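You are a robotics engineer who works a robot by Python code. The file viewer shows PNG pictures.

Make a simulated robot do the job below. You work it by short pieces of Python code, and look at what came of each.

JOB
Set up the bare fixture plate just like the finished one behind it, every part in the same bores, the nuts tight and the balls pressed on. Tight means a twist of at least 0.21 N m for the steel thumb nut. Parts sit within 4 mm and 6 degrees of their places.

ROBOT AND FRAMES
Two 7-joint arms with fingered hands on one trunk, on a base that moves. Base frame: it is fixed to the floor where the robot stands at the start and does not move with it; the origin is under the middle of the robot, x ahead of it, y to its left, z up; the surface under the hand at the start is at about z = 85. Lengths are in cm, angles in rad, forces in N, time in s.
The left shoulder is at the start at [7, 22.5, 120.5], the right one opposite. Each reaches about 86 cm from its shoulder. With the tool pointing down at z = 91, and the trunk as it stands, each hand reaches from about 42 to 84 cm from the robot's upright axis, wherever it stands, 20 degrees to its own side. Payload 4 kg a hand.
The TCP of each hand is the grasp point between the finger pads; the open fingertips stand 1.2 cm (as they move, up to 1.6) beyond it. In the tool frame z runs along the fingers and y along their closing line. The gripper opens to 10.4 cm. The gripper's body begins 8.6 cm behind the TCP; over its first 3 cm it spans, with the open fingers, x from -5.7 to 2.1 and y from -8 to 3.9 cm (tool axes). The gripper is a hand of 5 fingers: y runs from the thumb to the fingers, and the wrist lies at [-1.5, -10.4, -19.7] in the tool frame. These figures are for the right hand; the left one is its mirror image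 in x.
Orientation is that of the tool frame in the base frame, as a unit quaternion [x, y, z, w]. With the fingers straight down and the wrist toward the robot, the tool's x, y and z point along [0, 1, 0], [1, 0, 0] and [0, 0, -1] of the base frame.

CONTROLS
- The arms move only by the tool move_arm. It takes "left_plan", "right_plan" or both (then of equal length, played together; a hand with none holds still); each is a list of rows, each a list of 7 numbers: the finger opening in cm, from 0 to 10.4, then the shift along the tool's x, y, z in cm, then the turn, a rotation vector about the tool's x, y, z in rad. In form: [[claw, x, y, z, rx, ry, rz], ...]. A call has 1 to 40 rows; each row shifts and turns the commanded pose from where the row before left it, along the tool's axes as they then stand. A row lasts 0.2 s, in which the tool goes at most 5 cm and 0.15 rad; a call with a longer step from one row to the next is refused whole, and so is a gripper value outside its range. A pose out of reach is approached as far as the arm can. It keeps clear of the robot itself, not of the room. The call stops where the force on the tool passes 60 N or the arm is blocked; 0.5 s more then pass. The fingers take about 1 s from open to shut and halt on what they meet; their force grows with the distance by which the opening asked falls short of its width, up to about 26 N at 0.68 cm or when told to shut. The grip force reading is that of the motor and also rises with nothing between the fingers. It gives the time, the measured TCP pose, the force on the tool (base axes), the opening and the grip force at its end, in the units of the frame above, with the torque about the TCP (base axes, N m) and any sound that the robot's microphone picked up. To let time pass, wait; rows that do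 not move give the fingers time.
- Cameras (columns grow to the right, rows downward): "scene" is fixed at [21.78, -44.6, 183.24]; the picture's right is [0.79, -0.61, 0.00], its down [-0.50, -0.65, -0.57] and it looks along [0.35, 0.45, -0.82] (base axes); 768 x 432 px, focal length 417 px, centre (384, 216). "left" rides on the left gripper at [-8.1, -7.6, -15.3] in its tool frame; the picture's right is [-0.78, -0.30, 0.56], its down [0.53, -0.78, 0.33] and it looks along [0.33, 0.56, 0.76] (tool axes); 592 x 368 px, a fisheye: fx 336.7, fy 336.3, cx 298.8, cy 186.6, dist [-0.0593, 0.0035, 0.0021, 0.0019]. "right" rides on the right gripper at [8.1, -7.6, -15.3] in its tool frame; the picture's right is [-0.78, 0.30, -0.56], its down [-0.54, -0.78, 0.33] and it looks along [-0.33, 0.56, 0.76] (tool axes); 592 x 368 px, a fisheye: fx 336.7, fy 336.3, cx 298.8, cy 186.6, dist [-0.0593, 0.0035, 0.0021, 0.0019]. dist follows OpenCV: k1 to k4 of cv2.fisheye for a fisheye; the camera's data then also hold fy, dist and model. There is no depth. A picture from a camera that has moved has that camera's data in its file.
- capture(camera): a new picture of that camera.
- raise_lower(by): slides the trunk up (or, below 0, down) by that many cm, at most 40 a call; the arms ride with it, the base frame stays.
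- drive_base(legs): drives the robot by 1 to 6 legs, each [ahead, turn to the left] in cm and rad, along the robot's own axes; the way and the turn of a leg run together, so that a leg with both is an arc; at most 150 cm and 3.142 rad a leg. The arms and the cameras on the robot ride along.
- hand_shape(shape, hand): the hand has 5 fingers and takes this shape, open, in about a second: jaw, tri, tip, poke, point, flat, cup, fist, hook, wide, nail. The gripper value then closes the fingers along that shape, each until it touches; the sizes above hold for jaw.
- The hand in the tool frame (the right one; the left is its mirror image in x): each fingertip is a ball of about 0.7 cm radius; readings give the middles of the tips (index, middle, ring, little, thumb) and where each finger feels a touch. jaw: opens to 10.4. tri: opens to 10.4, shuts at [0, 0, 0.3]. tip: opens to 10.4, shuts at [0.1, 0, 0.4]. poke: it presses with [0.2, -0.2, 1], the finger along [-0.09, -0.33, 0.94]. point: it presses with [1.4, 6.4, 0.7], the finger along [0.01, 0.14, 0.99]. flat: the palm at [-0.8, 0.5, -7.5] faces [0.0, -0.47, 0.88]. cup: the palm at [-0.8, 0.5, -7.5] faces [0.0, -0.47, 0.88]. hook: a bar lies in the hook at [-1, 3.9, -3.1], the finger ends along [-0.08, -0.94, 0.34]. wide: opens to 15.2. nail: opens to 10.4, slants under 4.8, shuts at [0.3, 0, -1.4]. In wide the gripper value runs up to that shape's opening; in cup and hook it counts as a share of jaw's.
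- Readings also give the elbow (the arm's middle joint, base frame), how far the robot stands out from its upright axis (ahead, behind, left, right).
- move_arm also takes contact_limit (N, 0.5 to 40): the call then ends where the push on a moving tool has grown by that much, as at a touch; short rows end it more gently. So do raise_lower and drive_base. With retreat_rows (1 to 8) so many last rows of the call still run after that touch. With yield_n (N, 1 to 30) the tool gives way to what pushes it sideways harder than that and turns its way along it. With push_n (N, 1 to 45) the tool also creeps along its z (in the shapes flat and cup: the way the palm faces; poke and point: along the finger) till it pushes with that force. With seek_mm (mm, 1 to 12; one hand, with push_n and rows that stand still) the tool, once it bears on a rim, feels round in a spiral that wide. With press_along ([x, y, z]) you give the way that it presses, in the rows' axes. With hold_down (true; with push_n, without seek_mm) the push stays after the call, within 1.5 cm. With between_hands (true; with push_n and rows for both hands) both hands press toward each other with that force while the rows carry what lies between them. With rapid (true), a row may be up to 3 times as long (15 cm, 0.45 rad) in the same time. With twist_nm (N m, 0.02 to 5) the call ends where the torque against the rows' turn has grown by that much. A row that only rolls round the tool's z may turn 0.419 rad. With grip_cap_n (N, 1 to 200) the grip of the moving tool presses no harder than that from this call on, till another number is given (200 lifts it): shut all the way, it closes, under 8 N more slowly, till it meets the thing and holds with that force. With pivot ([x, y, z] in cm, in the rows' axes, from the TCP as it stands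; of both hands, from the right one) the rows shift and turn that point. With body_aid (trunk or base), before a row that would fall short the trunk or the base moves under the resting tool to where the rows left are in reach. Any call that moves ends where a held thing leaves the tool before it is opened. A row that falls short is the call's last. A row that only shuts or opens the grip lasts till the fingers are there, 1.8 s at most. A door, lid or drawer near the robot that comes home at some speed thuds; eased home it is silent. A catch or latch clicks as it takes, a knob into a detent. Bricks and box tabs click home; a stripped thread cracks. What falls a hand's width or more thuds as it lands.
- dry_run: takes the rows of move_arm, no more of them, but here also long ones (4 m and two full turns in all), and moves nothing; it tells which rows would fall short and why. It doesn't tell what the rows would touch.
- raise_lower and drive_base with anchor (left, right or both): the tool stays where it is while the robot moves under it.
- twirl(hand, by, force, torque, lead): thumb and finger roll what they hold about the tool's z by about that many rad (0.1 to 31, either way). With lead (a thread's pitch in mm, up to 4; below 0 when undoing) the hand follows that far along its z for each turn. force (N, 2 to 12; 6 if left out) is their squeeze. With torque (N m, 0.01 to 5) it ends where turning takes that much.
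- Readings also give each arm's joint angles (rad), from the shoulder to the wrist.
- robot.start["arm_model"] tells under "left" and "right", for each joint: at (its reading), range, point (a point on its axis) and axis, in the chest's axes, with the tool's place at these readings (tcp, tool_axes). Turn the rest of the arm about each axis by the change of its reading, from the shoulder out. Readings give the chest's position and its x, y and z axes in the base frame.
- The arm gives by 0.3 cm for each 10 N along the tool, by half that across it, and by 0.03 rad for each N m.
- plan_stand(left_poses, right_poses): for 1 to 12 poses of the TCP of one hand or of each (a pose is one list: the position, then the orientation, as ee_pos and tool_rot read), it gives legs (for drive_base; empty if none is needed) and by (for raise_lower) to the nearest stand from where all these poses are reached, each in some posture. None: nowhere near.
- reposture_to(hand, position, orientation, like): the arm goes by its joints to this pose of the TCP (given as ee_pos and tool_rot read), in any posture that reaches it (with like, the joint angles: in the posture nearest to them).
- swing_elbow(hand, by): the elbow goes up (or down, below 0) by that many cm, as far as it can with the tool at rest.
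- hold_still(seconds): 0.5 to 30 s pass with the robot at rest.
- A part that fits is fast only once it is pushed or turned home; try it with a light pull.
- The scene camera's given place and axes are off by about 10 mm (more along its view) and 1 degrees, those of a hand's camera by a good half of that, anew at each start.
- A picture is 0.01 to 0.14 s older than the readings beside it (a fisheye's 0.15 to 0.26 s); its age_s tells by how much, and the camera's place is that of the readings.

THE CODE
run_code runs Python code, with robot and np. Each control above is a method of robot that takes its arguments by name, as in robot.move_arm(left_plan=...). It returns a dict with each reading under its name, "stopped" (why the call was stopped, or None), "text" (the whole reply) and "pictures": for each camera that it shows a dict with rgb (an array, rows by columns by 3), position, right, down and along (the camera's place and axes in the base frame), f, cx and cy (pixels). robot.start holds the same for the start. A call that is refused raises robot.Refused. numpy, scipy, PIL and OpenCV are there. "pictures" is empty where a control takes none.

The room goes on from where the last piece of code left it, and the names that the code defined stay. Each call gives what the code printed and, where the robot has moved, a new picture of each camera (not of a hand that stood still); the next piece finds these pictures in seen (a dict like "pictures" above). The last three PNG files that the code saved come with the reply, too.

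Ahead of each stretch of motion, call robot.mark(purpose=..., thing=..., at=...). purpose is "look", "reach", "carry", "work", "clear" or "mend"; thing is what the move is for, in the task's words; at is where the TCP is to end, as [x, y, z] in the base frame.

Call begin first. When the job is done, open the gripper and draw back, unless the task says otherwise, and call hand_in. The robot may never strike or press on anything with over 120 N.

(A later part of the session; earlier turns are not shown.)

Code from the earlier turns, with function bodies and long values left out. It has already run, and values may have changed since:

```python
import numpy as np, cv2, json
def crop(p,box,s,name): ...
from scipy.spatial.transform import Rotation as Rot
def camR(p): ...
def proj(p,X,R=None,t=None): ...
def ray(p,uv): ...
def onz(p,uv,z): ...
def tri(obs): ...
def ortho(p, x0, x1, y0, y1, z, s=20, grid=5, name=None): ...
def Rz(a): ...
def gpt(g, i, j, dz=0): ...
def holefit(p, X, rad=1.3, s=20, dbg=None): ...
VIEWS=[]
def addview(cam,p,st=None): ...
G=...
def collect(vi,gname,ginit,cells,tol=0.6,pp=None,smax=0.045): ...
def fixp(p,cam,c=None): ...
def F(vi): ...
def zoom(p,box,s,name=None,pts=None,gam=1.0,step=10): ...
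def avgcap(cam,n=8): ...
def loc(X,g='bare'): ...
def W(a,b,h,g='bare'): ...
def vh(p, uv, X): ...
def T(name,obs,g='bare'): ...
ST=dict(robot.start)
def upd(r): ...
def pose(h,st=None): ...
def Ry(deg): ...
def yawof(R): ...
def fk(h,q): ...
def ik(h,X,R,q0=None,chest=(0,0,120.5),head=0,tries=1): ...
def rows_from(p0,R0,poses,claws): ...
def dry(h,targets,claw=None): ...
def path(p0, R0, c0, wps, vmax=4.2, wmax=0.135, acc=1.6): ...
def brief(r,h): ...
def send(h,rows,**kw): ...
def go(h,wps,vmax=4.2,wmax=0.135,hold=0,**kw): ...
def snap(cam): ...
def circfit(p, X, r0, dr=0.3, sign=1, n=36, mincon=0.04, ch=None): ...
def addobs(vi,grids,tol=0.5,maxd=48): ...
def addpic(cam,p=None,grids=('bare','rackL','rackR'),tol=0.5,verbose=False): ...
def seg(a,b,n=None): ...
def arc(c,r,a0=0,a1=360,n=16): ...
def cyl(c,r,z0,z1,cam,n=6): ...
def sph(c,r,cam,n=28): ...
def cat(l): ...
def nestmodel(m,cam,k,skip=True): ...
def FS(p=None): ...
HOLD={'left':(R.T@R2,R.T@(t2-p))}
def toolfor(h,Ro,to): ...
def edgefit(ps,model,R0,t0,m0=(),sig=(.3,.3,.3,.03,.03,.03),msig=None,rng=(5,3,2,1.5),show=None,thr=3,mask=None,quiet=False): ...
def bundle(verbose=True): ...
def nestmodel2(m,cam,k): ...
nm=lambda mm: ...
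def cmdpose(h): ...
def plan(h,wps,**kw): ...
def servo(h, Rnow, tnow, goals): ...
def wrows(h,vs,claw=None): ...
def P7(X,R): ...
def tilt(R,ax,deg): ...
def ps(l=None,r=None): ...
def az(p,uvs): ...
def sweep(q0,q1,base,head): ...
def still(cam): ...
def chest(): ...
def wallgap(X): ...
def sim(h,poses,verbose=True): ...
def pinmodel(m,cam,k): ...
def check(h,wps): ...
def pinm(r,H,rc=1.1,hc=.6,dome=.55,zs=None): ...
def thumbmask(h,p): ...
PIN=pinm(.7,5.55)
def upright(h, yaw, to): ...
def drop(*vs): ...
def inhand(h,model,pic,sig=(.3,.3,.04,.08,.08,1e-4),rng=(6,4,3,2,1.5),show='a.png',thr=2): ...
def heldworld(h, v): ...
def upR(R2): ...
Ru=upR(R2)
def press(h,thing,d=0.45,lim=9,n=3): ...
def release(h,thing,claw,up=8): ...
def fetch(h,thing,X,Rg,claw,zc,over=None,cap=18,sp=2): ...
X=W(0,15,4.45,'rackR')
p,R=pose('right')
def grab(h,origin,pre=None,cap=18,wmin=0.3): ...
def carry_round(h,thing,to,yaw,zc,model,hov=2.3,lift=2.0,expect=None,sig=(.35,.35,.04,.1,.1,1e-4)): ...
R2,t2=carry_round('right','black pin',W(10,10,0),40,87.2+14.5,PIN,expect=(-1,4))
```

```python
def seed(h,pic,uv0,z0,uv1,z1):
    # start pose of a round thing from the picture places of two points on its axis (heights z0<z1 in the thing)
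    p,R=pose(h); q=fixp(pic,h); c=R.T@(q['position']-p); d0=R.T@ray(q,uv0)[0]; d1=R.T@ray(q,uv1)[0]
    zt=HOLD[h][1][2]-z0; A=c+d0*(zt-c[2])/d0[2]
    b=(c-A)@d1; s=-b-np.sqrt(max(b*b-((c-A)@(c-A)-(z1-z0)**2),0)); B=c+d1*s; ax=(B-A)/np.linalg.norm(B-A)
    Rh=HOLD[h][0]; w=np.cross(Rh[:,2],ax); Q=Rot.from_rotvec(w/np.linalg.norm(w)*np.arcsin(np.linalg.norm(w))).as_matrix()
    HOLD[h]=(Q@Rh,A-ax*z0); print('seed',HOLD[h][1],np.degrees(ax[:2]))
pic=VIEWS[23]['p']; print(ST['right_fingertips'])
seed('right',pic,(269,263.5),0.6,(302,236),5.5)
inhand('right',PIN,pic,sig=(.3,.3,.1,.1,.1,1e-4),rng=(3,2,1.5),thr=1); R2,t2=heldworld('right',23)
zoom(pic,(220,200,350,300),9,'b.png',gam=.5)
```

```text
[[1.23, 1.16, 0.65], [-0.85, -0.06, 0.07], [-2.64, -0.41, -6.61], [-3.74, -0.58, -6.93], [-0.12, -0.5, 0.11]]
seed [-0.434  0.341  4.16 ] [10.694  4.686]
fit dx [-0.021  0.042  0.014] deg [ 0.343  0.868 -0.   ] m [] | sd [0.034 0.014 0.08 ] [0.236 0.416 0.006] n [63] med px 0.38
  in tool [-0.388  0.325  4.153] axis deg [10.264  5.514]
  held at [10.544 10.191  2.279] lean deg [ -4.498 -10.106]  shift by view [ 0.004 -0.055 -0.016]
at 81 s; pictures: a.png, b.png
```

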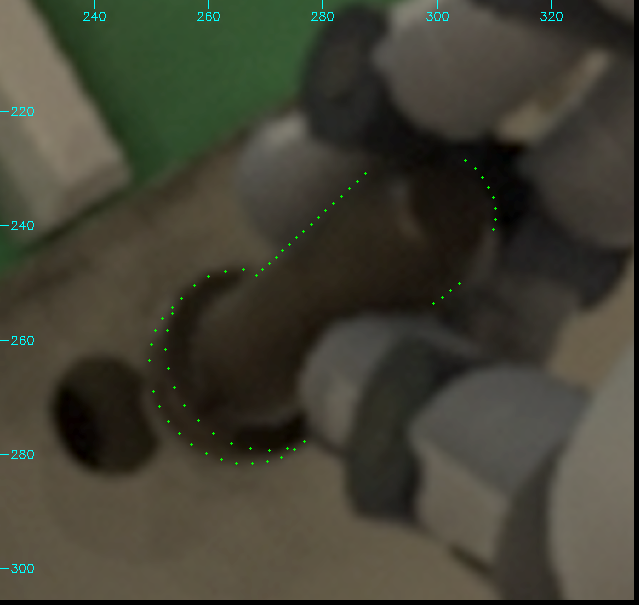

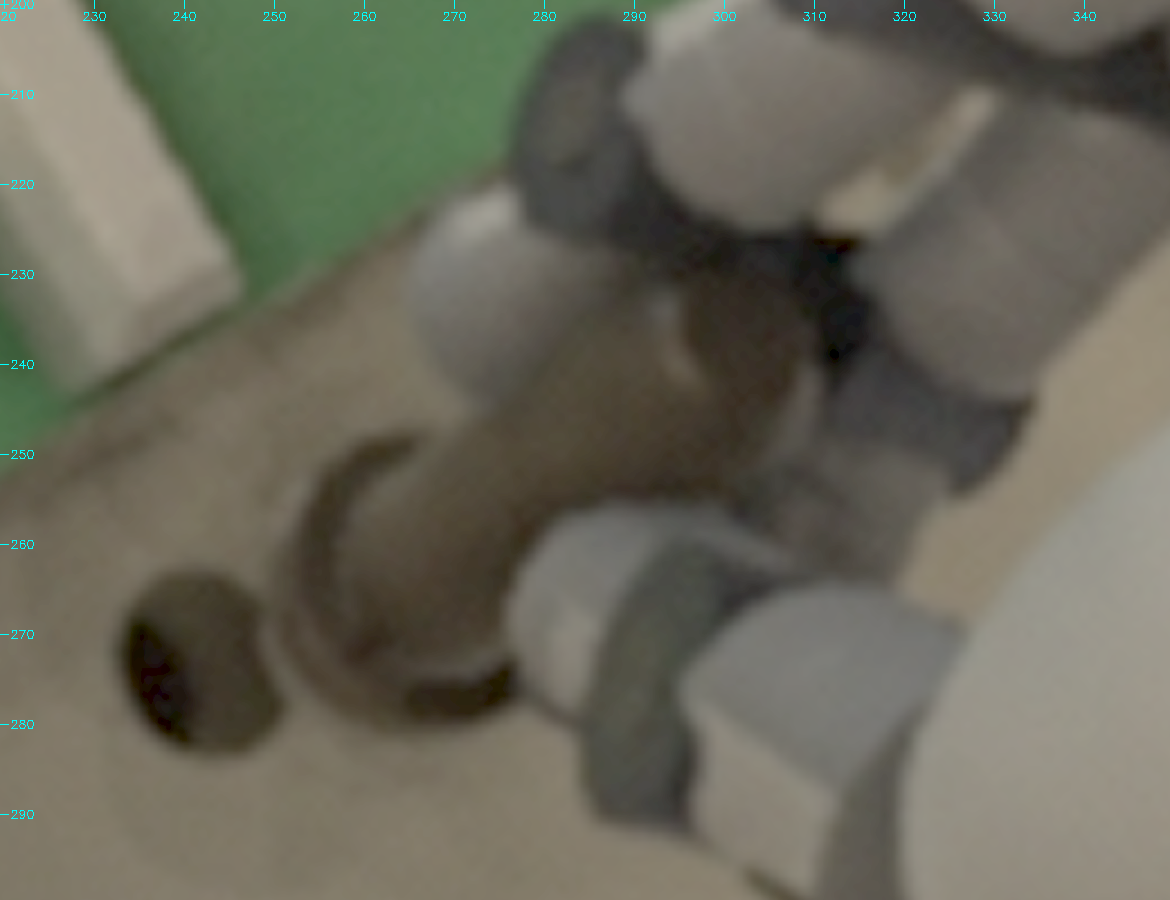

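```python
def insert_round(h,R2,t2,to,hov=2.1,lim=7,**kw):
    Ru=upR(R2)
    r=go(h,servo(h,R2,t2,[(Ru,to+[0,0,hov],0,0.6),(Ru,to+[0,0,-0.25],0,0.4)]),contact_limit=lim,**kw)
    p,R=pose(h); o=p+R@HOLD[h][1]; print('  origin',loc(o)); return r,o
r,o=insert_round('right',R2,t2,W(10,10,0),grip_cap_n=10)
pic=snap('right'); zoom(pic,(200,190,360,310),7,'b.png',gam=.55)
```

```text
right t84.2 pos [56.55 15.47 92.6 ] loc [ 9.69 10.65  5.4 ] yaw 39.05 tilt [-2.2  11.37] F [-0.5, -0.1, -0.3] M [0.04, -0.01, 0.0] open 0.00 gf 10.2 STOPPED: stopped in row 15 (right hand): the force on the tool changed by as much as was asked; the commanded pose now lies on the row's line, as far along as the tool got right_touch: [[0.89, 1.08, 0.34], [-0.46, 0.2, 0.11], -, -, [-0.18, -0.25, 0.26]] | right joints allow a turn about the tool's z of: [1.047, -3.491] | stopped in row 15 (right hand): the force on the tool changed by as much as was asked; the commanded pose now lies on the row's line, as far along as the tool got
  origin [10.123  9.961  1.296]
at 84 s; pictures: scene, right, b.png
```

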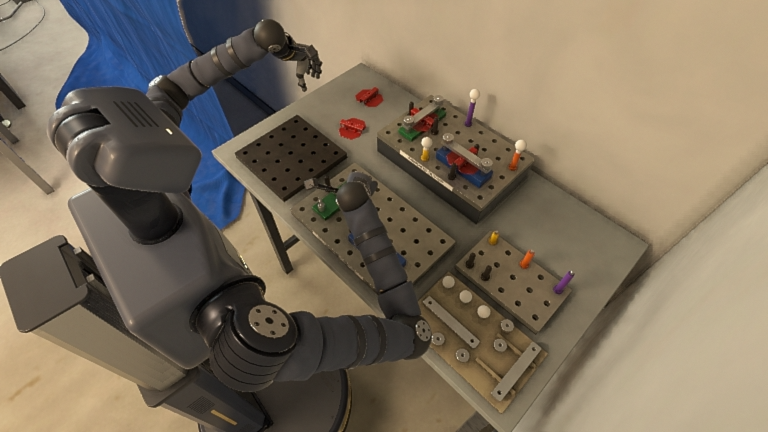

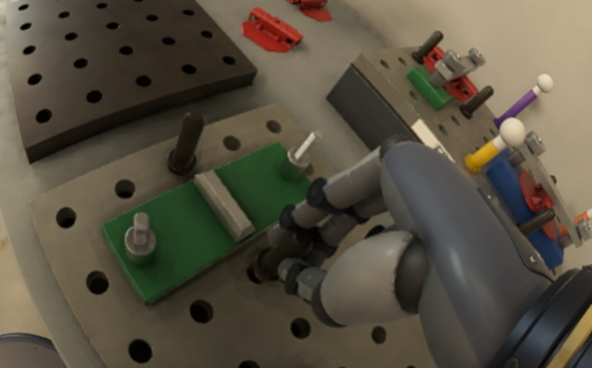

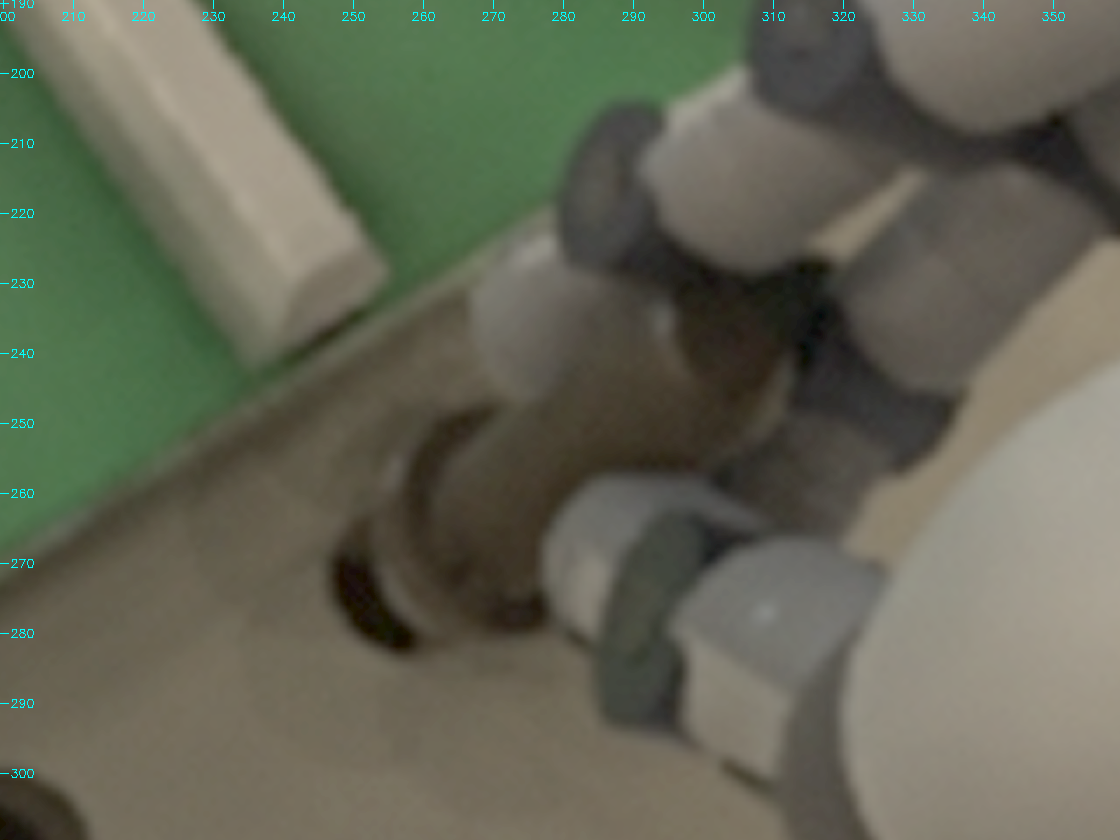

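```python
v=addpic('right',pic); inhand('right',PIN,pic,sig=(.3,.3,.1,.1,.1,1e-4),rng=(4,3,2,1.5),thr=1); R2,t2=heldworld('right',v)
print('dowel tip',loc(t2-1.3*R2[:,2]))
```

```text
view 24 {'bare': 8, 'rackL': 12, 'rackR': 0}
d [-0.049  0.032  0.095  0.001 -0.001  0.001]
fit dx [-0.326  0.232  0.037] deg [3.794 5.2   0.   ] m [] | sd [0.036 0.017 0.087] [0.263 0.493 0.006] n [59] med px 0.68
  in tool [-0.119  0.027  4.135] axis deg [ 5.928 10.267]
  held at [9.746 9.843 1.225] lean deg [6.252 1.114]  shift by view [ 0.011  0.051 -0.107]
dowel tip [ 9.604  9.818 -0.067]
at 84 s; pictures: a.png
```

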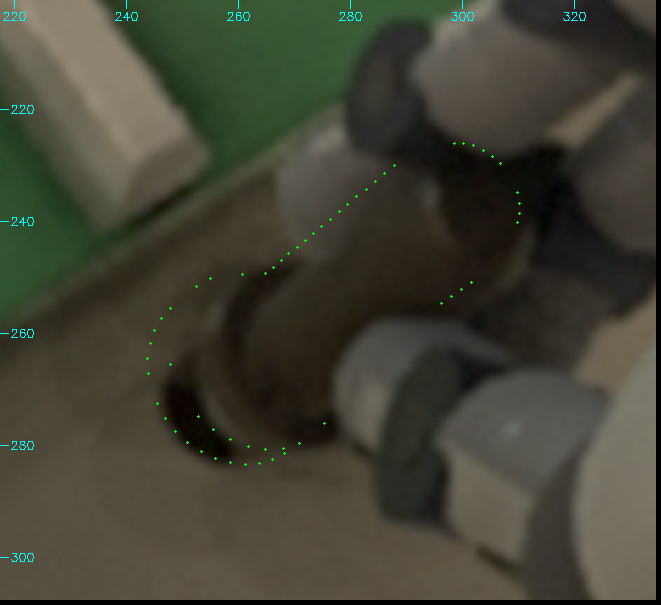

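```python
seed('right',pic,(271.5,263.5),0.6,(303.5,237.5),5.5)
inhand('right',PIN,pic,sig=(.15,.15,.1,.05,.05,1e-4),rng=(1.5,1.5),thr=1); R2,t2=heldworld('right',v)
print('dowel tip',loc(t2-1.3*R2[:,2]))
zoom(F(v),(225,215,325,300),11,'b.png',gam=.5,pts=np.vstack([arc(W(10,10,0),.78,n=40)[0],t2+arc([0,0,0],1.1,n=40)[0]@R2.T,t2+arc([0,0,.6],1.1,n=20)[0]@R2.T]))
```

```text
seed [-0.708  0.466  4.122] [11.233  3.745]
fit dx [ 0.031  0.01  -0.011] deg [-0.629 -1.148 -0.   ] m [] | sd [0.036 0.018 0.083] [0.268 0.367 0.006] n [51] med px 0.54
  in tool [-0.703  0.498  4.136] axis deg [11.963  2.662]
  held at [10.455 10.082  1.165] lean deg [-3.397  0.065]  shift by view [ 0.011  0.052 -0.107]
dowel tip [10.532 10.08  -0.132]
at 84 s; pictures: a.png, b.png
```

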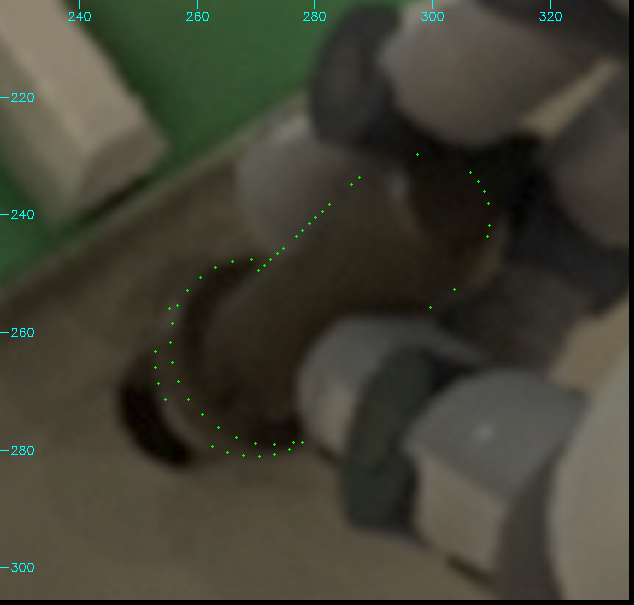

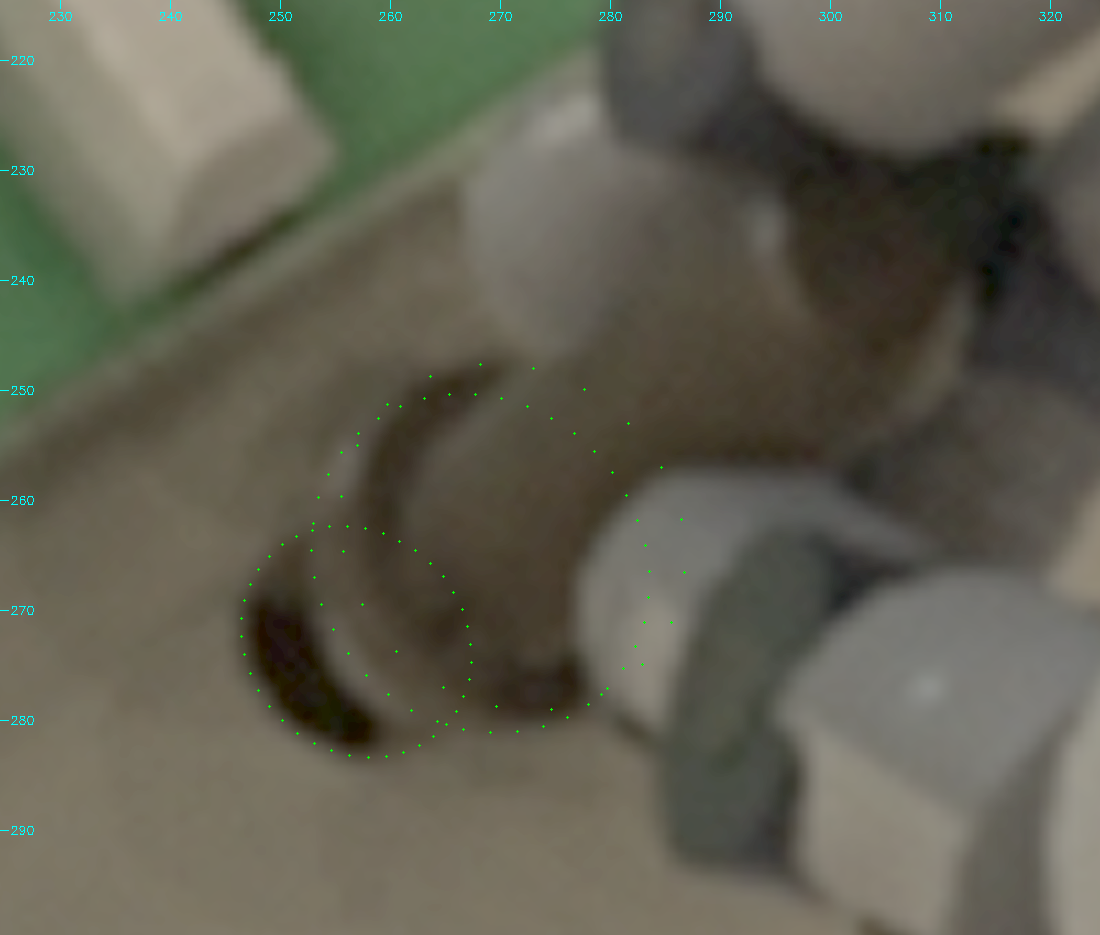

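```python
robot.mark(purpose='mend',thing='black pin',at=W(9.3,10.6,4.2).tolist())
t2b=t2+W(0,0,0)-W(0.05,0,-0.08); Ru=upR(R2)
r=go('right',servo('right',R2,t2b,[(R2,t2b+[0,0,0.25],0,0.4),(Ru,W(10,10,1.55),0,0.4),(Ru,W(10,10,-0.25),0,0.35)]),contact_limit=6)
p,R=pose('right'); print(loc(p+R@HOLD['right'][1]))
pic=snap('right'); zoom(pic,(200,190,360,310),7,'b.png',gam=.55)
```

```text
right t86.8 pos [56.49 15.5  91.18] loc [ 9.64 10.61  3.98] yaw 38.93 tilt [-5.22 11.06] F [0.8, 0.9, 0.1] M [-0.06, 0.02, -0.02] open 0.00 gf 9.9  right_touch: [[0.86, 1.09, 0.23], [-0.51, 0.16, 0.13], -, -, [-0.17, -0.1, 0.22]] | right joints allow a turn about the tool's z of: [1.047, -3.491]
[10.157 10.088 -0.181]
at 87 s; pictures: scene, right, b.png
```

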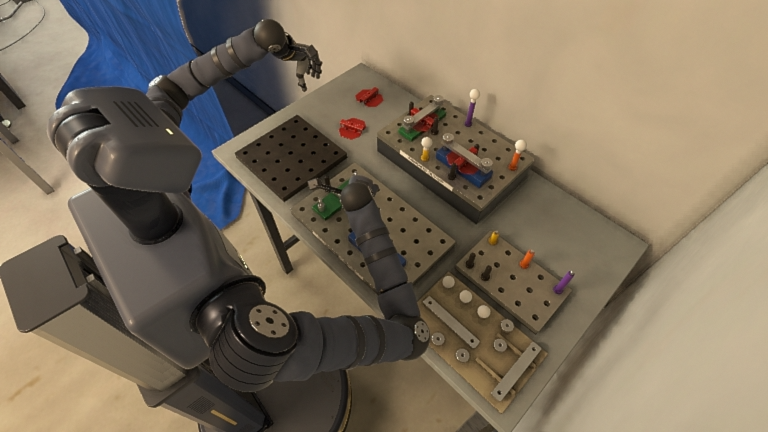

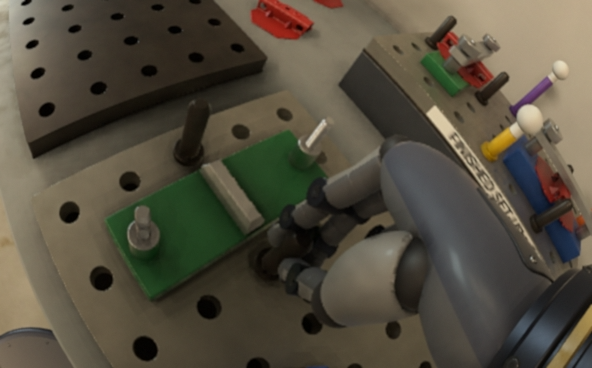

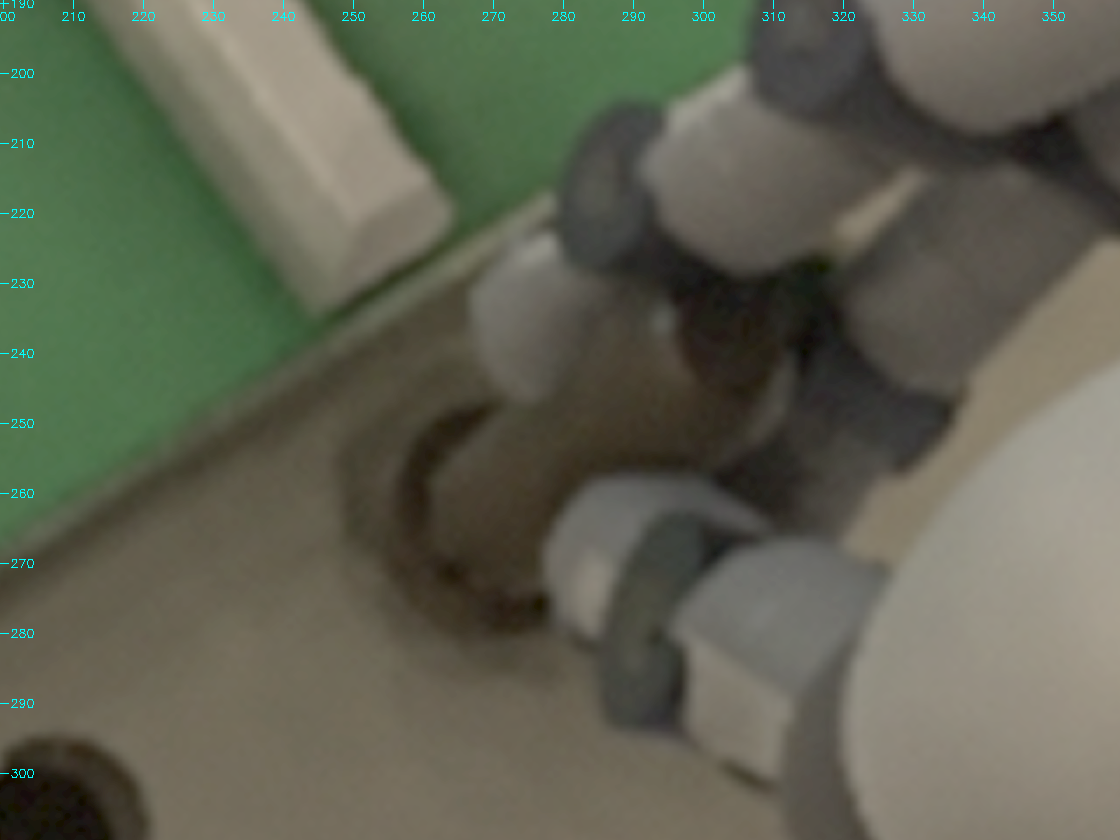

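```python
press('right','black pin',d=0.4,lim=6); release('right','black pin',3.2)
X=W(0,5,4.3,'rackR'); fetch('right','black pin',X+Rz(np.radians(15))@[-0.1,0.05,0],Ry(15),3.2,87.2+11.5,87.2+10.5)
p,R=pose('right'); print('pin in tool',R.T@(W(0,5,4.0,'rackR')-p))
```

```text
right t88.4 pos [56.53 15.56 91.14] loc [ 9.69 10.55  3.94] yaw 38.87 tilt [-5.36 10.75] F [-0.7, 0.5, 2.0] M [-0.04, 0.06, -0.02] open 0.00 gf 9.8 STOPPED: stopped in row 3 (right hand): the force on the tool changed by as much as was asked; the commanded pose now lies on the row's line, as far along as the tool got right_touch: [[1.01, 0.76, 0.54], [-0.48, 0.18, 0.05], -, -, [-0.17, -0.05, 0.27]] | right joints allow a turn about the tool's z of: [1.047, -3.491] | stopped in row 3 (right hand): the force on the tool changed by as much as was asked; the commanded pose now lies on the row's line, as far along as the tool got
right t90.2 pos [56.48 15.46 91.1 ] loc [ 9.62 10.64  3.9 ] yaw 38.87 tilt [-5.36 10.75] F [-0.6, 0.3, -1.1] M [-0.01, 0.02, 0.0] open 3.31 gf 0.1  right joints allow a turn about the tool's z of: [1.047, -3.491]
end q [ 0.78  0.94 -0.76  1.71  0.94 -1.13  0.35] elbow [ 34.9 -41.3 106.7] min wall gap elbow 14.4 wrist 26.4 err 0.00
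16 rows: every row is in reach
right t94.0 pos [ 71.08 -21.7   91.41] loc [19.29 49.38  4.21] yaw 15.28 tilt [-0.25  0.05] F [-0.5, 0.7, 0.2] M [-0.02, 0.03, -0.02] open 3.30 gf 0.0  right joints allow a turn about the tool's z of: [2.967, -2.269]
pin in tool [-0.15   0.181  0.2  ]
at 94 s; pictures: scene, right
```

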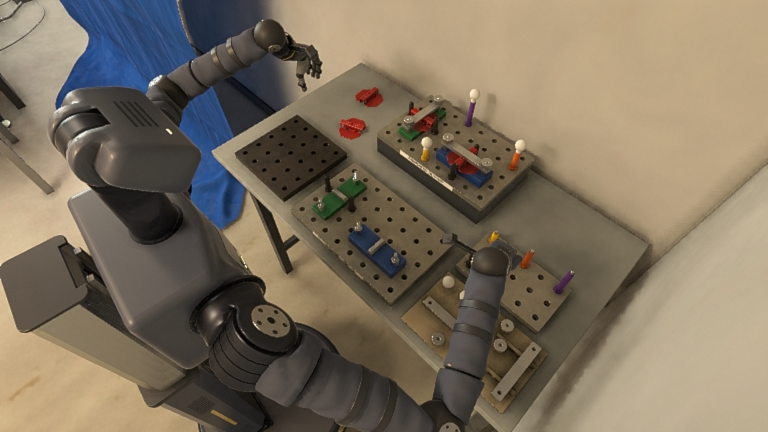

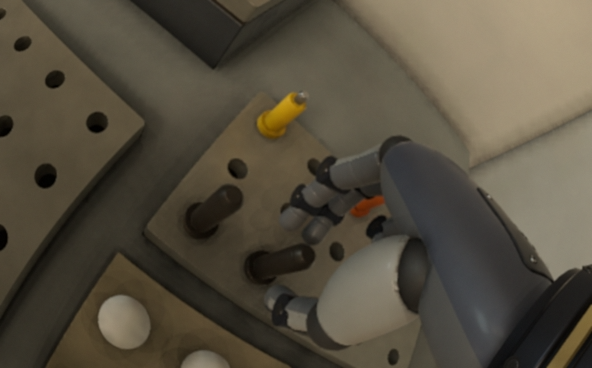

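```python
grab('right',W(0,5,0,'rackR'),pre=[2.6,-0.08,0,0,0,0,0],cap=8)
R2,t2=carry_round('right','black pin',W(10,25,0),55,87.2+14.5,PIN,hov=2.0,expect=(0,2))
```

```text
right t96.1 pos [ 71.2  -21.81  91.4 ] loc [19.4 49.5  4.2] yaw 14.86 tilt [-0.09  0.07] F [-1.0, -0.1, 0.3] M [0.03, -0.02, 0.02] open 0.71 gf 5.6  right_touch: [[0.49, 0.6, 0.41], [-0.49, 0.55, 0.41], -, -, [0.0, -0.83, 0.3]] | right joints allow a turn about the tool's z of: [2.967, -2.269]
  origin in tool [-0.018  0.099  4.191]
end q [ 0.82  0.67 -0.92  2.06  0.99 -1.25  0.18] elbow [ 39.5 -34.7 103. ] min wall gap elbow 14.3 wrist 26.3 err 0.00
16 rows: every row is in reach
right t99.8 pos [58.52  1.36 93.3 ] loc [ 9.82 24.89  6.1 ] yaw 54.83 tilt [1.07 1.47] F [0.4, 0.5, -0.5] M [0.02, 0.0, -0.02] open 0.74 gf 8.2  right_touch: [[0.41, 0.55, 0.4], [-0.44, 0.52, 0.42], -, -, [-0.04, -0.72, 0.36]] | right joints allow a turn about the tool's z of: [1.222, -3.316]
view 25 {'bare': 17, 'rackL': 0, 'rackR': 0}
d [ 0.013 -0.064 -0.124 -0.001 -0.002 -0.   ]
fit dx [-0.043 -0.3    0.01 ] deg [-0.92   2.384 -0.   ] m [] | sd [0.019 0.013 0.039] [0.225 0.286 0.006] n [60] med px 0.25
  in tool [-0.297 -0.165  4.178] axis deg [0.368 4.466]
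  held at [ 9.914 25.089  2.021] lean deg [ 1.598 -2.245]  shift by view [-0.095  0.015  0.105]
at 100 s; pictures: scene, right, a.png
```

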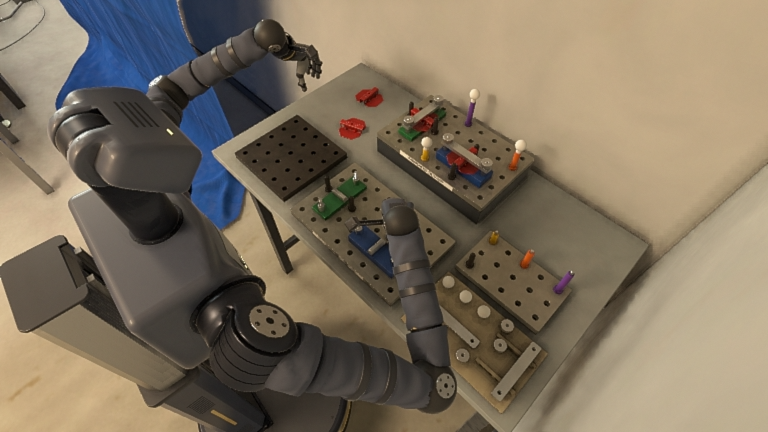

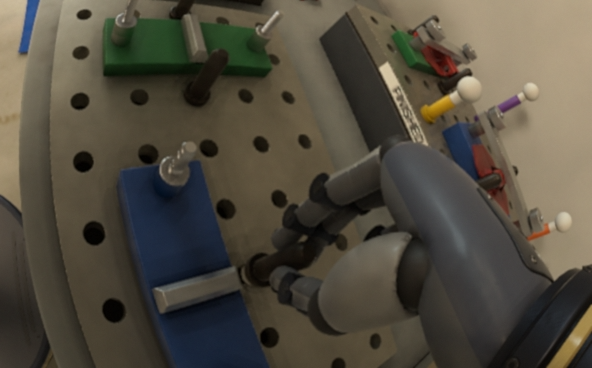

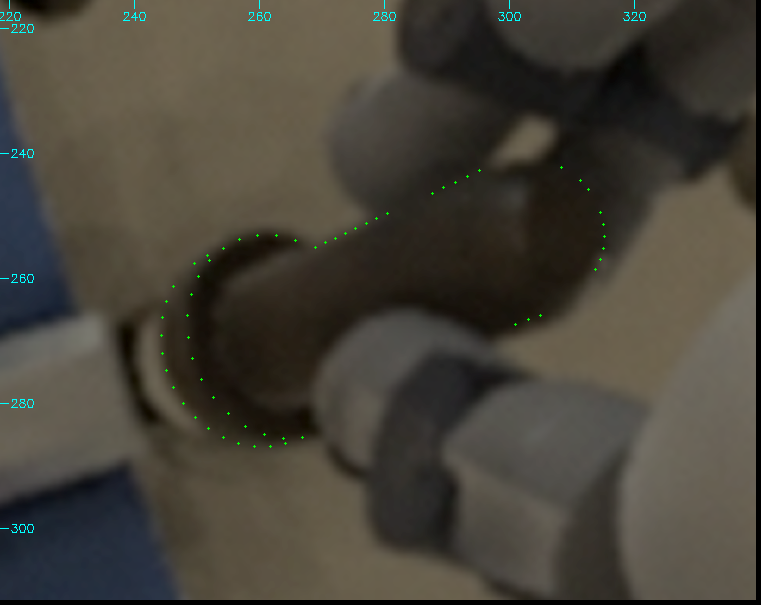

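```python
def insert_round(h,R2,t2,to,hov=1.7,lim=7,deep=0.55,**kw):
    Ru=upR(R2)
    r=go(h,servo(h,R2,t2,[(Ru,to+[0,0,hov],0,0.5),(Ru,to+[0,0,-deep],0,0.4)]),contact_limit=lim,**kw)
    p,R=pose(h); o=p+R@HOLD[h][1]; print('  origin',loc(o)); return r,o-to
r,o=insert_round('right',R2,t2,W(10,25,0),lim=6)
if o[2]<0.25:
    release('right','black pin',3.0)
    X=W(0,0,4.4,'rackR'); fetch('right','black pin',X+Rz(np.radians(25))@[-0.05,0.03,0],Ry(25),3.2,87.2+11,87.2+9.5)
    p,R=pose('right'); print('pin in tool',R.T@(W(0,0,4.0,'rackR')-p))
```

```text
right t102.3 pos [58.69  1.24 91.37] loc [ 9.96 25.03  4.17] yaw 55.15 tilt [2.36 4.06] F [0.3, 0.9, -1.4] M [0.01, -0.01, -0.01] open 0.76 gf 8.3 STOPPED: stopped in row 9 (right hand): the force on the tool changed by as much as was asked; the commanded pose now lies on the row's line, as far along as the tool got right_touch: [[0.49, 0.65, 0.38], [-0.49, 0.55, 0.39], -, -, [-0.01, -0.69, 0.35]] | right joints allow a turn about the tool's z of: [1.396, -3.316] | stopped in row 9 (right hand): the force on the tool changed by as much as was asked; the commanded pose now lies on the row's line, as far along as the tool got
  origin [10.28  25.08  -0.012]
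right t103.8 pos [58.69  1.2  91.36] loc [ 9.96 25.07  4.16] yaw 54.93 tilt [2.33 3.95] F [0.7, 0.4, -0.1] M [0.0, 0.0, -0.01] open 2.92 gf 0.0  right joints allow a turn about the tool's z of: [1.396, -3.316]
end q [ 0.8   0.86 -0.77  1.72  0.98 -1.15  0.23] elbow [ 36.4 -39.5 105.6] min wall gap elbow 16.0 wrist 29.7 err 0.00
11 rows: every row is in reach
right t106.5 pos [ 70.68 -16.92  91.57] loc [19.5  44.59  4.37] yaw 24.91 tilt [0.06 0.1 ] F [-0.1, -0.4, -0.5] M [-0.01, -0.01, 0.02] open 3.19 gf 0.1  right joints allow a turn about the tool's z of: [2.967, -2.793]
pin in tool [0.083 0.017 0.349]
at 107 s; pictures: scene, right
```

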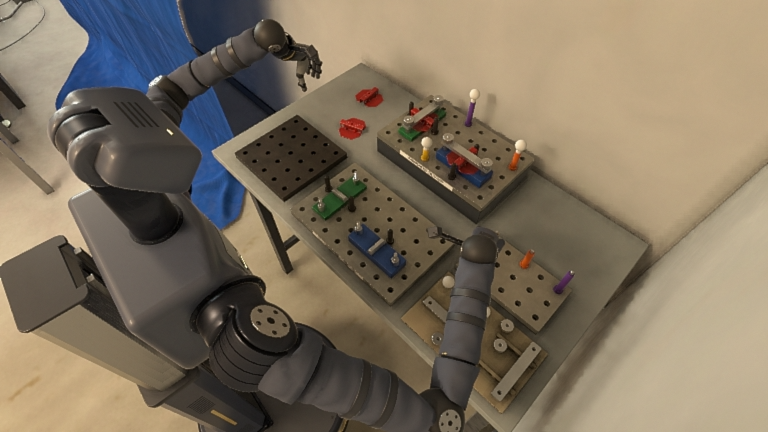

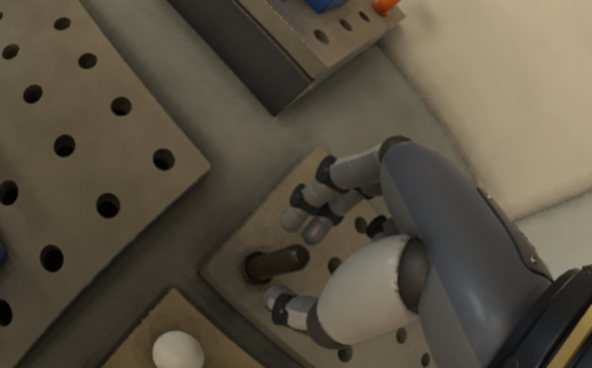

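```python
grab('right',W(0,0,0,'rackR'),pre=[2.6,0.08,0,0,0,0,0],cap=8)
R2,t2=carry_round('right','black pin',W(0,25,0),75,87.2+15.5,PIN,hov=2.0,expect=(0,4))
```

```text
right t108.6 pos [ 70.7  -16.78  91.55] loc [19.54 44.45  4.35] yaw 24.91 tilt [0.06 0.1 ] F [0.8, 0.4, -0.2] M [-0.02, 0.0, 0.03] open 0.78 gf 5.6  right_touch: [[0.54, 0.38, 0.38], [-0.46, 0.5, 0.39], -, -, [-0.03, -0.82, 0.28]] | right joints allow a turn about the tool's z of: [2.793, -2.793]
  origin in tool [-0.04  -0.067  4.329]
end q [ 0.68  0.82 -0.85  2.29  1.2  -1.21 -0.11] elbow [ 34.9 -38.6 102.7] min wall gap elbow 15.3 wrist 29.8 err 0.00
18 rows: every row is in reach
right t112.8 pos [48.84  0.08 93.41] loc [ 0.04 24.9   6.21] yaw 75.17 tilt [1.1  4.01] F [-0.6, -0.1, -0.2] M [-0.02, 0.0, 0.01] open 0.83 gf 7.8  right_touch: [[0.5, 0.31, 0.27], [-0.52, 0.36, 0.46], -, -, [0.0, -0.78, 0.28]] | right joints allow a turn about the tool's z of: [1.222, -3.491]
view 26 {'bare': 9, 'rackL': 0, 'rackR': 0}
d [-0.087  0.032  0.074 -0.     0.     0.   ]
fit dx [ 0.077  0.075 -0.001] deg [2.84  0.051 0.   ] m [] | sd [0.021 0.011 0.038] [0.215 0.282 0.006] n [66] med px 0.33
  in tool [-0.004 -0.268  4.322] axis deg [-2.535  2.942]
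  held at [ 0.054 24.861  1.763] lean deg [1.839 2.076]  shift by view [-0.019  0.003 -0.114]
at 113 s; pictures: scene, right, a.png
```

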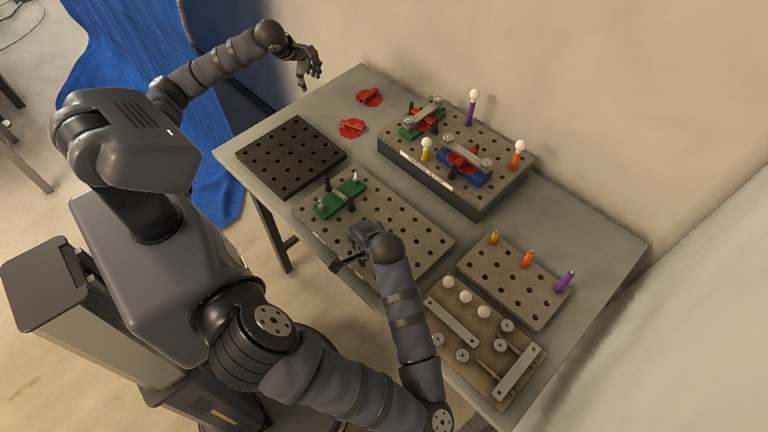

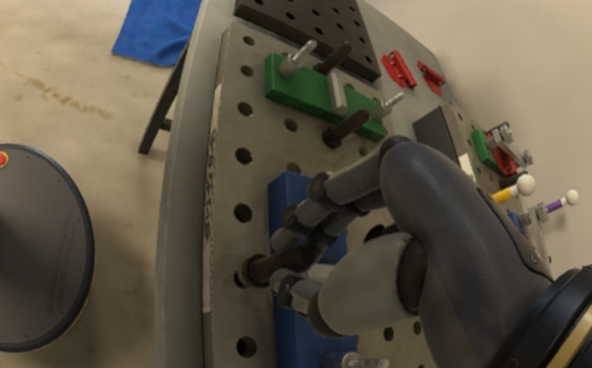

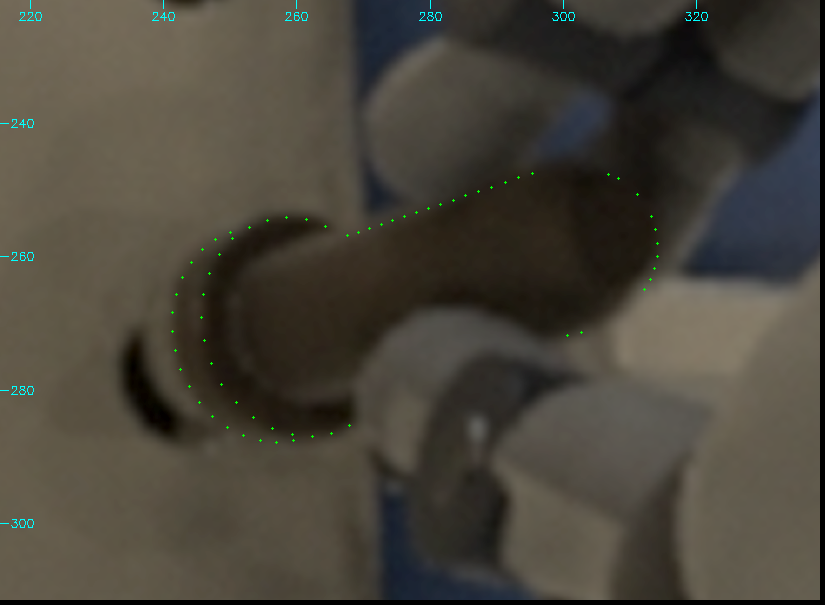

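```python
r,o=insert_round('right',R2,t2,W(0,25,0),lim=6)
if o[2]<0.25:
    release('right','black pin',3.0)
L=F(17)
zoom(L,(325,65,490,245),6,'a.png',gam=.7)
zoom(F(22),(295,40,400,145),9,'b.png',gam=.7)
ortho(L,70,97,38,60,85.45,s=35,name='c.png',grid=1)
```

```text
right t115.4 pos [48.63  0.01 91.51] loc [-0.17 24.95  4.31] yaw 75.24 tilt [3.21 2.47] F [0.0, 0.0, 0.6] M [0.0, 0.0, -0.03] open 0.73 gf 8.0 STOPPED: stopped in row 9 (right hand): the force on the tool changed by as much as was asked; the commanded pose now lies on the row's line, as far along as the tool got right_touch: [[0.65, 0.5, 0.37], [-0.52, 0.36, 0.46], -, -, [0.04, -0.8, 0.3]] | right joints allow a turn about the tool's z of: [1.222, -3.491] | stopped in row 9 (right hand): the force on the tool changed by as much as was asked; the commanded pose now lies on the row's line, as far along as the tool got
  origin [-0.002 25.045 -0.02 ]
right t116.9 pos [48.58  0.01 91.46] loc [-0.22 24.94  4.26] yaw 75.23 tilt [3.19 2.36] F [0.8, -0.2, -0.5] M [0.04, 0.01, -0.04] open 3.16 gf 0.1  right joints allow a turn about the tool's z of: [1.222, -3.491]
at 117 s; pictures: scene, right, a.png, b.png, c.png
```

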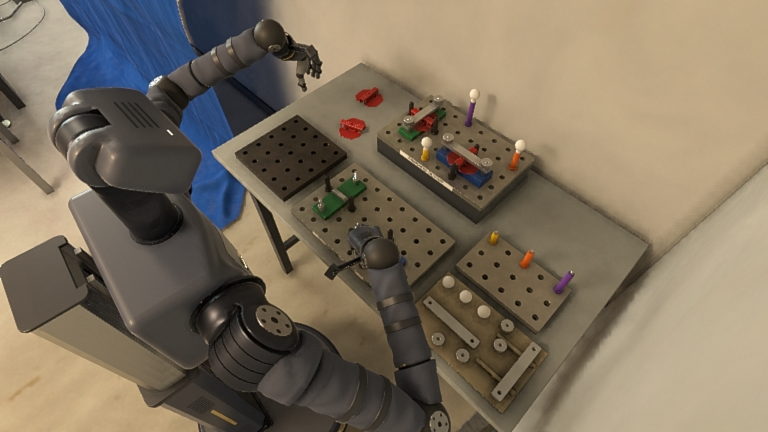

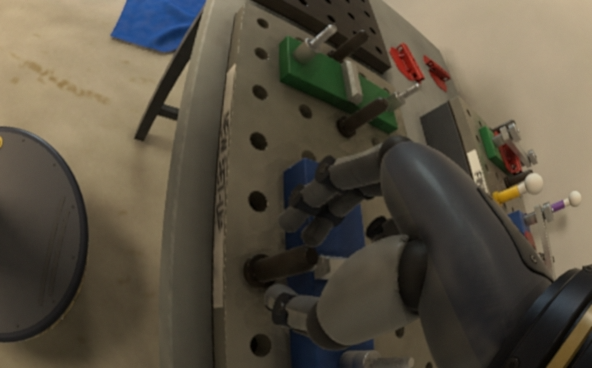

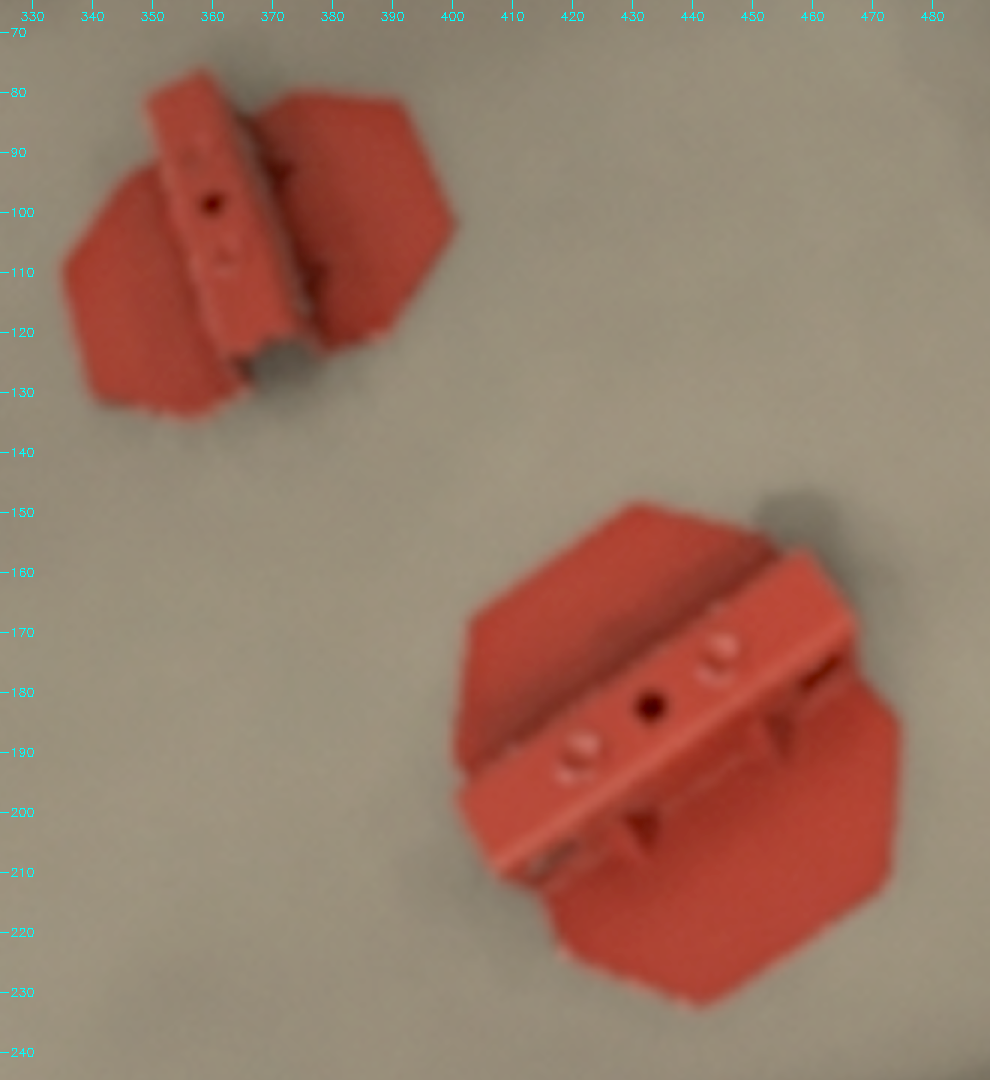

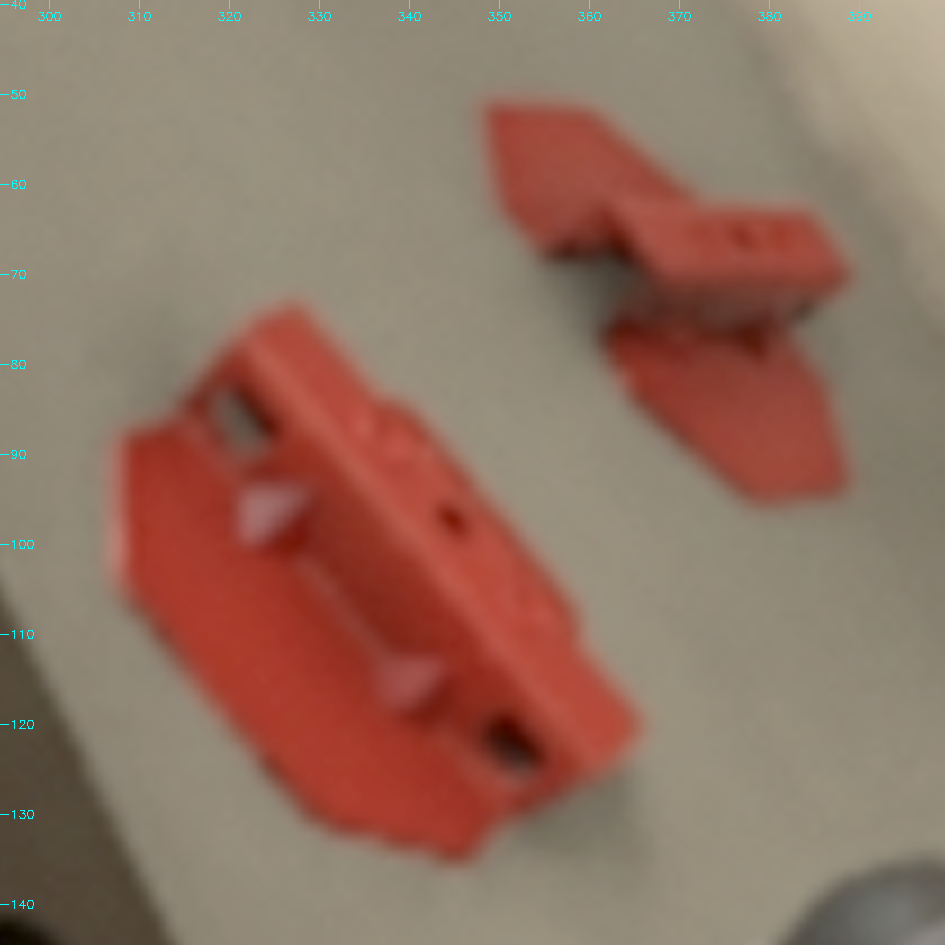

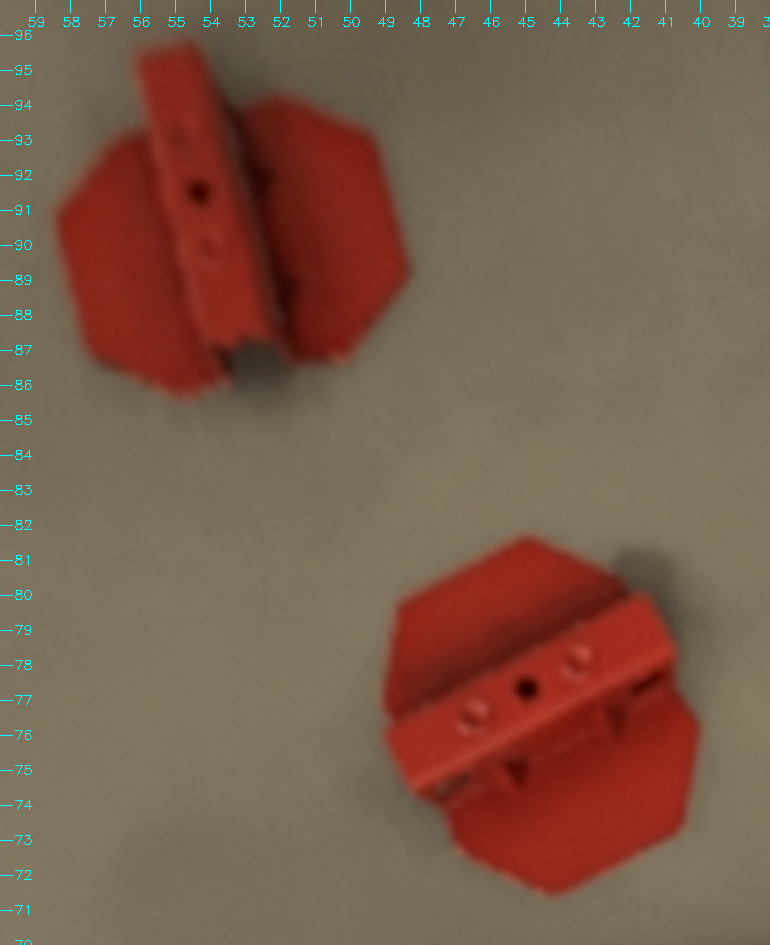

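```python
def redmodel(m,cam,k):
    l,wt,H,y1,x2,y2=m; E=[]; z=0.12
    for sy in (1,-1):
        E.append(seg([-l+.3,sy*wt,H-.05],[l-.3,sy*wt,H-.05],16))
        E.append(seg([-x2+.2,sy*y2,z],[x2-.2,sy*y2,z],12))
        for sx in (1,-1):
            E.append(seg([sx*(l-.1),sy*(y1+.1),z],[sx*(x2+.1),sy*(y2-.1),z],10)); E.append(seg([sx*l,sy*1.5,z],[sx*l,sy*(y1-.2),z],5))
    for sx in (1,-1): E.append(seg([sx*l,-wt+.2,H],[sx*l,wt-.2,H],7))
    E.append(arc([0,0,H],.3,n=10))
    return cat(E)
zt=G['bare'][2]-2.0
RED={}
Rr_,tr_,mR=edgefit([F(17),F(22),F(18),F(23)],redmodel,Rz(np.radians(-60.5)),np.array([76.55,44.55,zt]),[3.95,.85,2.05,2.7,2.0,4.7],sig=(.3,.3,.1,.003,.003,.05),rng=(4,3,2,1.5),show='a.png'); RED['near']=(Rr_,tr_)
rm=lambda m,cam,k:redmodel(mR,cam,k)
Rr_,tr_,_=edgefit([F(17),F(22),F(18)],rm,Rz(np.radians(14)),np.array([90.1,53.4,tr_[2]]),sig=(.3,.3,.03,.003,.003,.05),rng=(4,3,2,1.5),show='b.png'); RED['far']=(Rr_,tr_)
for k,(a,b) in RED.items(): print(k,b,np.degrees(np.arctan2(a[1,0],a[0,0])))
# the model's red parts
Rm1,tm1,_=edgefit([F(15),F(2),F(18)],rm,Rz(G['model'][3]+np.pi/2),W(10,5,1.52,'model'),sig=(.3,.3,.3,.003,.003,.05),rng=(3,2,1.5),show='c.png'); print(loc(tm1,'model'))
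Rm2,tm2,_=edgefit([F(15),F(2),F(18)],rm,Rz(G['model'][3]),W(5,25,2.72,'model'),sig=(.3,.3,.3,.003,.003,.05),rng=(3,2,1.5)); print(loc(tm2,'model'))
```

```text
fit dx [ 0.045  0.128 -0.218] deg [ 0.34   0.297 -1.424] m [3.87  1.057 1.876 2.45  2.022 4.786] | sd [0.007 0.011 0.012] [0.117 0.119 0.164] n [127, 112, 135, 110] med px 0.22
fit dx [ 0.15   0.076 -0.008] deg [-0.037 -0.127 -0.524] m [] | sd [0.02  0.01  0.015] [0.116 0.115 0.266] n [129, 128, 132] med px 0.24
near [76.684 44.574 84.986] -61.92302236409889
far [90.227 53.51  84.977] 13.475661130543065
fit dx [-0.148  0.013  0.16 ] deg [-0.211 -0.17   0.852] m [] | sd [0.019 0.054 0.05 ] [0.138 0.147 0.311] n [95, 86, 106] med px 0.43
[9.987 5.148 1.68 ]
fit dx [-0.369 -0.043  0.233] deg [-0.105 -0.111  0.447] m [] | sd [0.029 0.011 0.031] [0.147 0.156 0.268] n [87, 84, 108] med px 0.42
[ 4.631 25.043  2.953]
at 117 s; pictures: a.png, b.png, c.png
```

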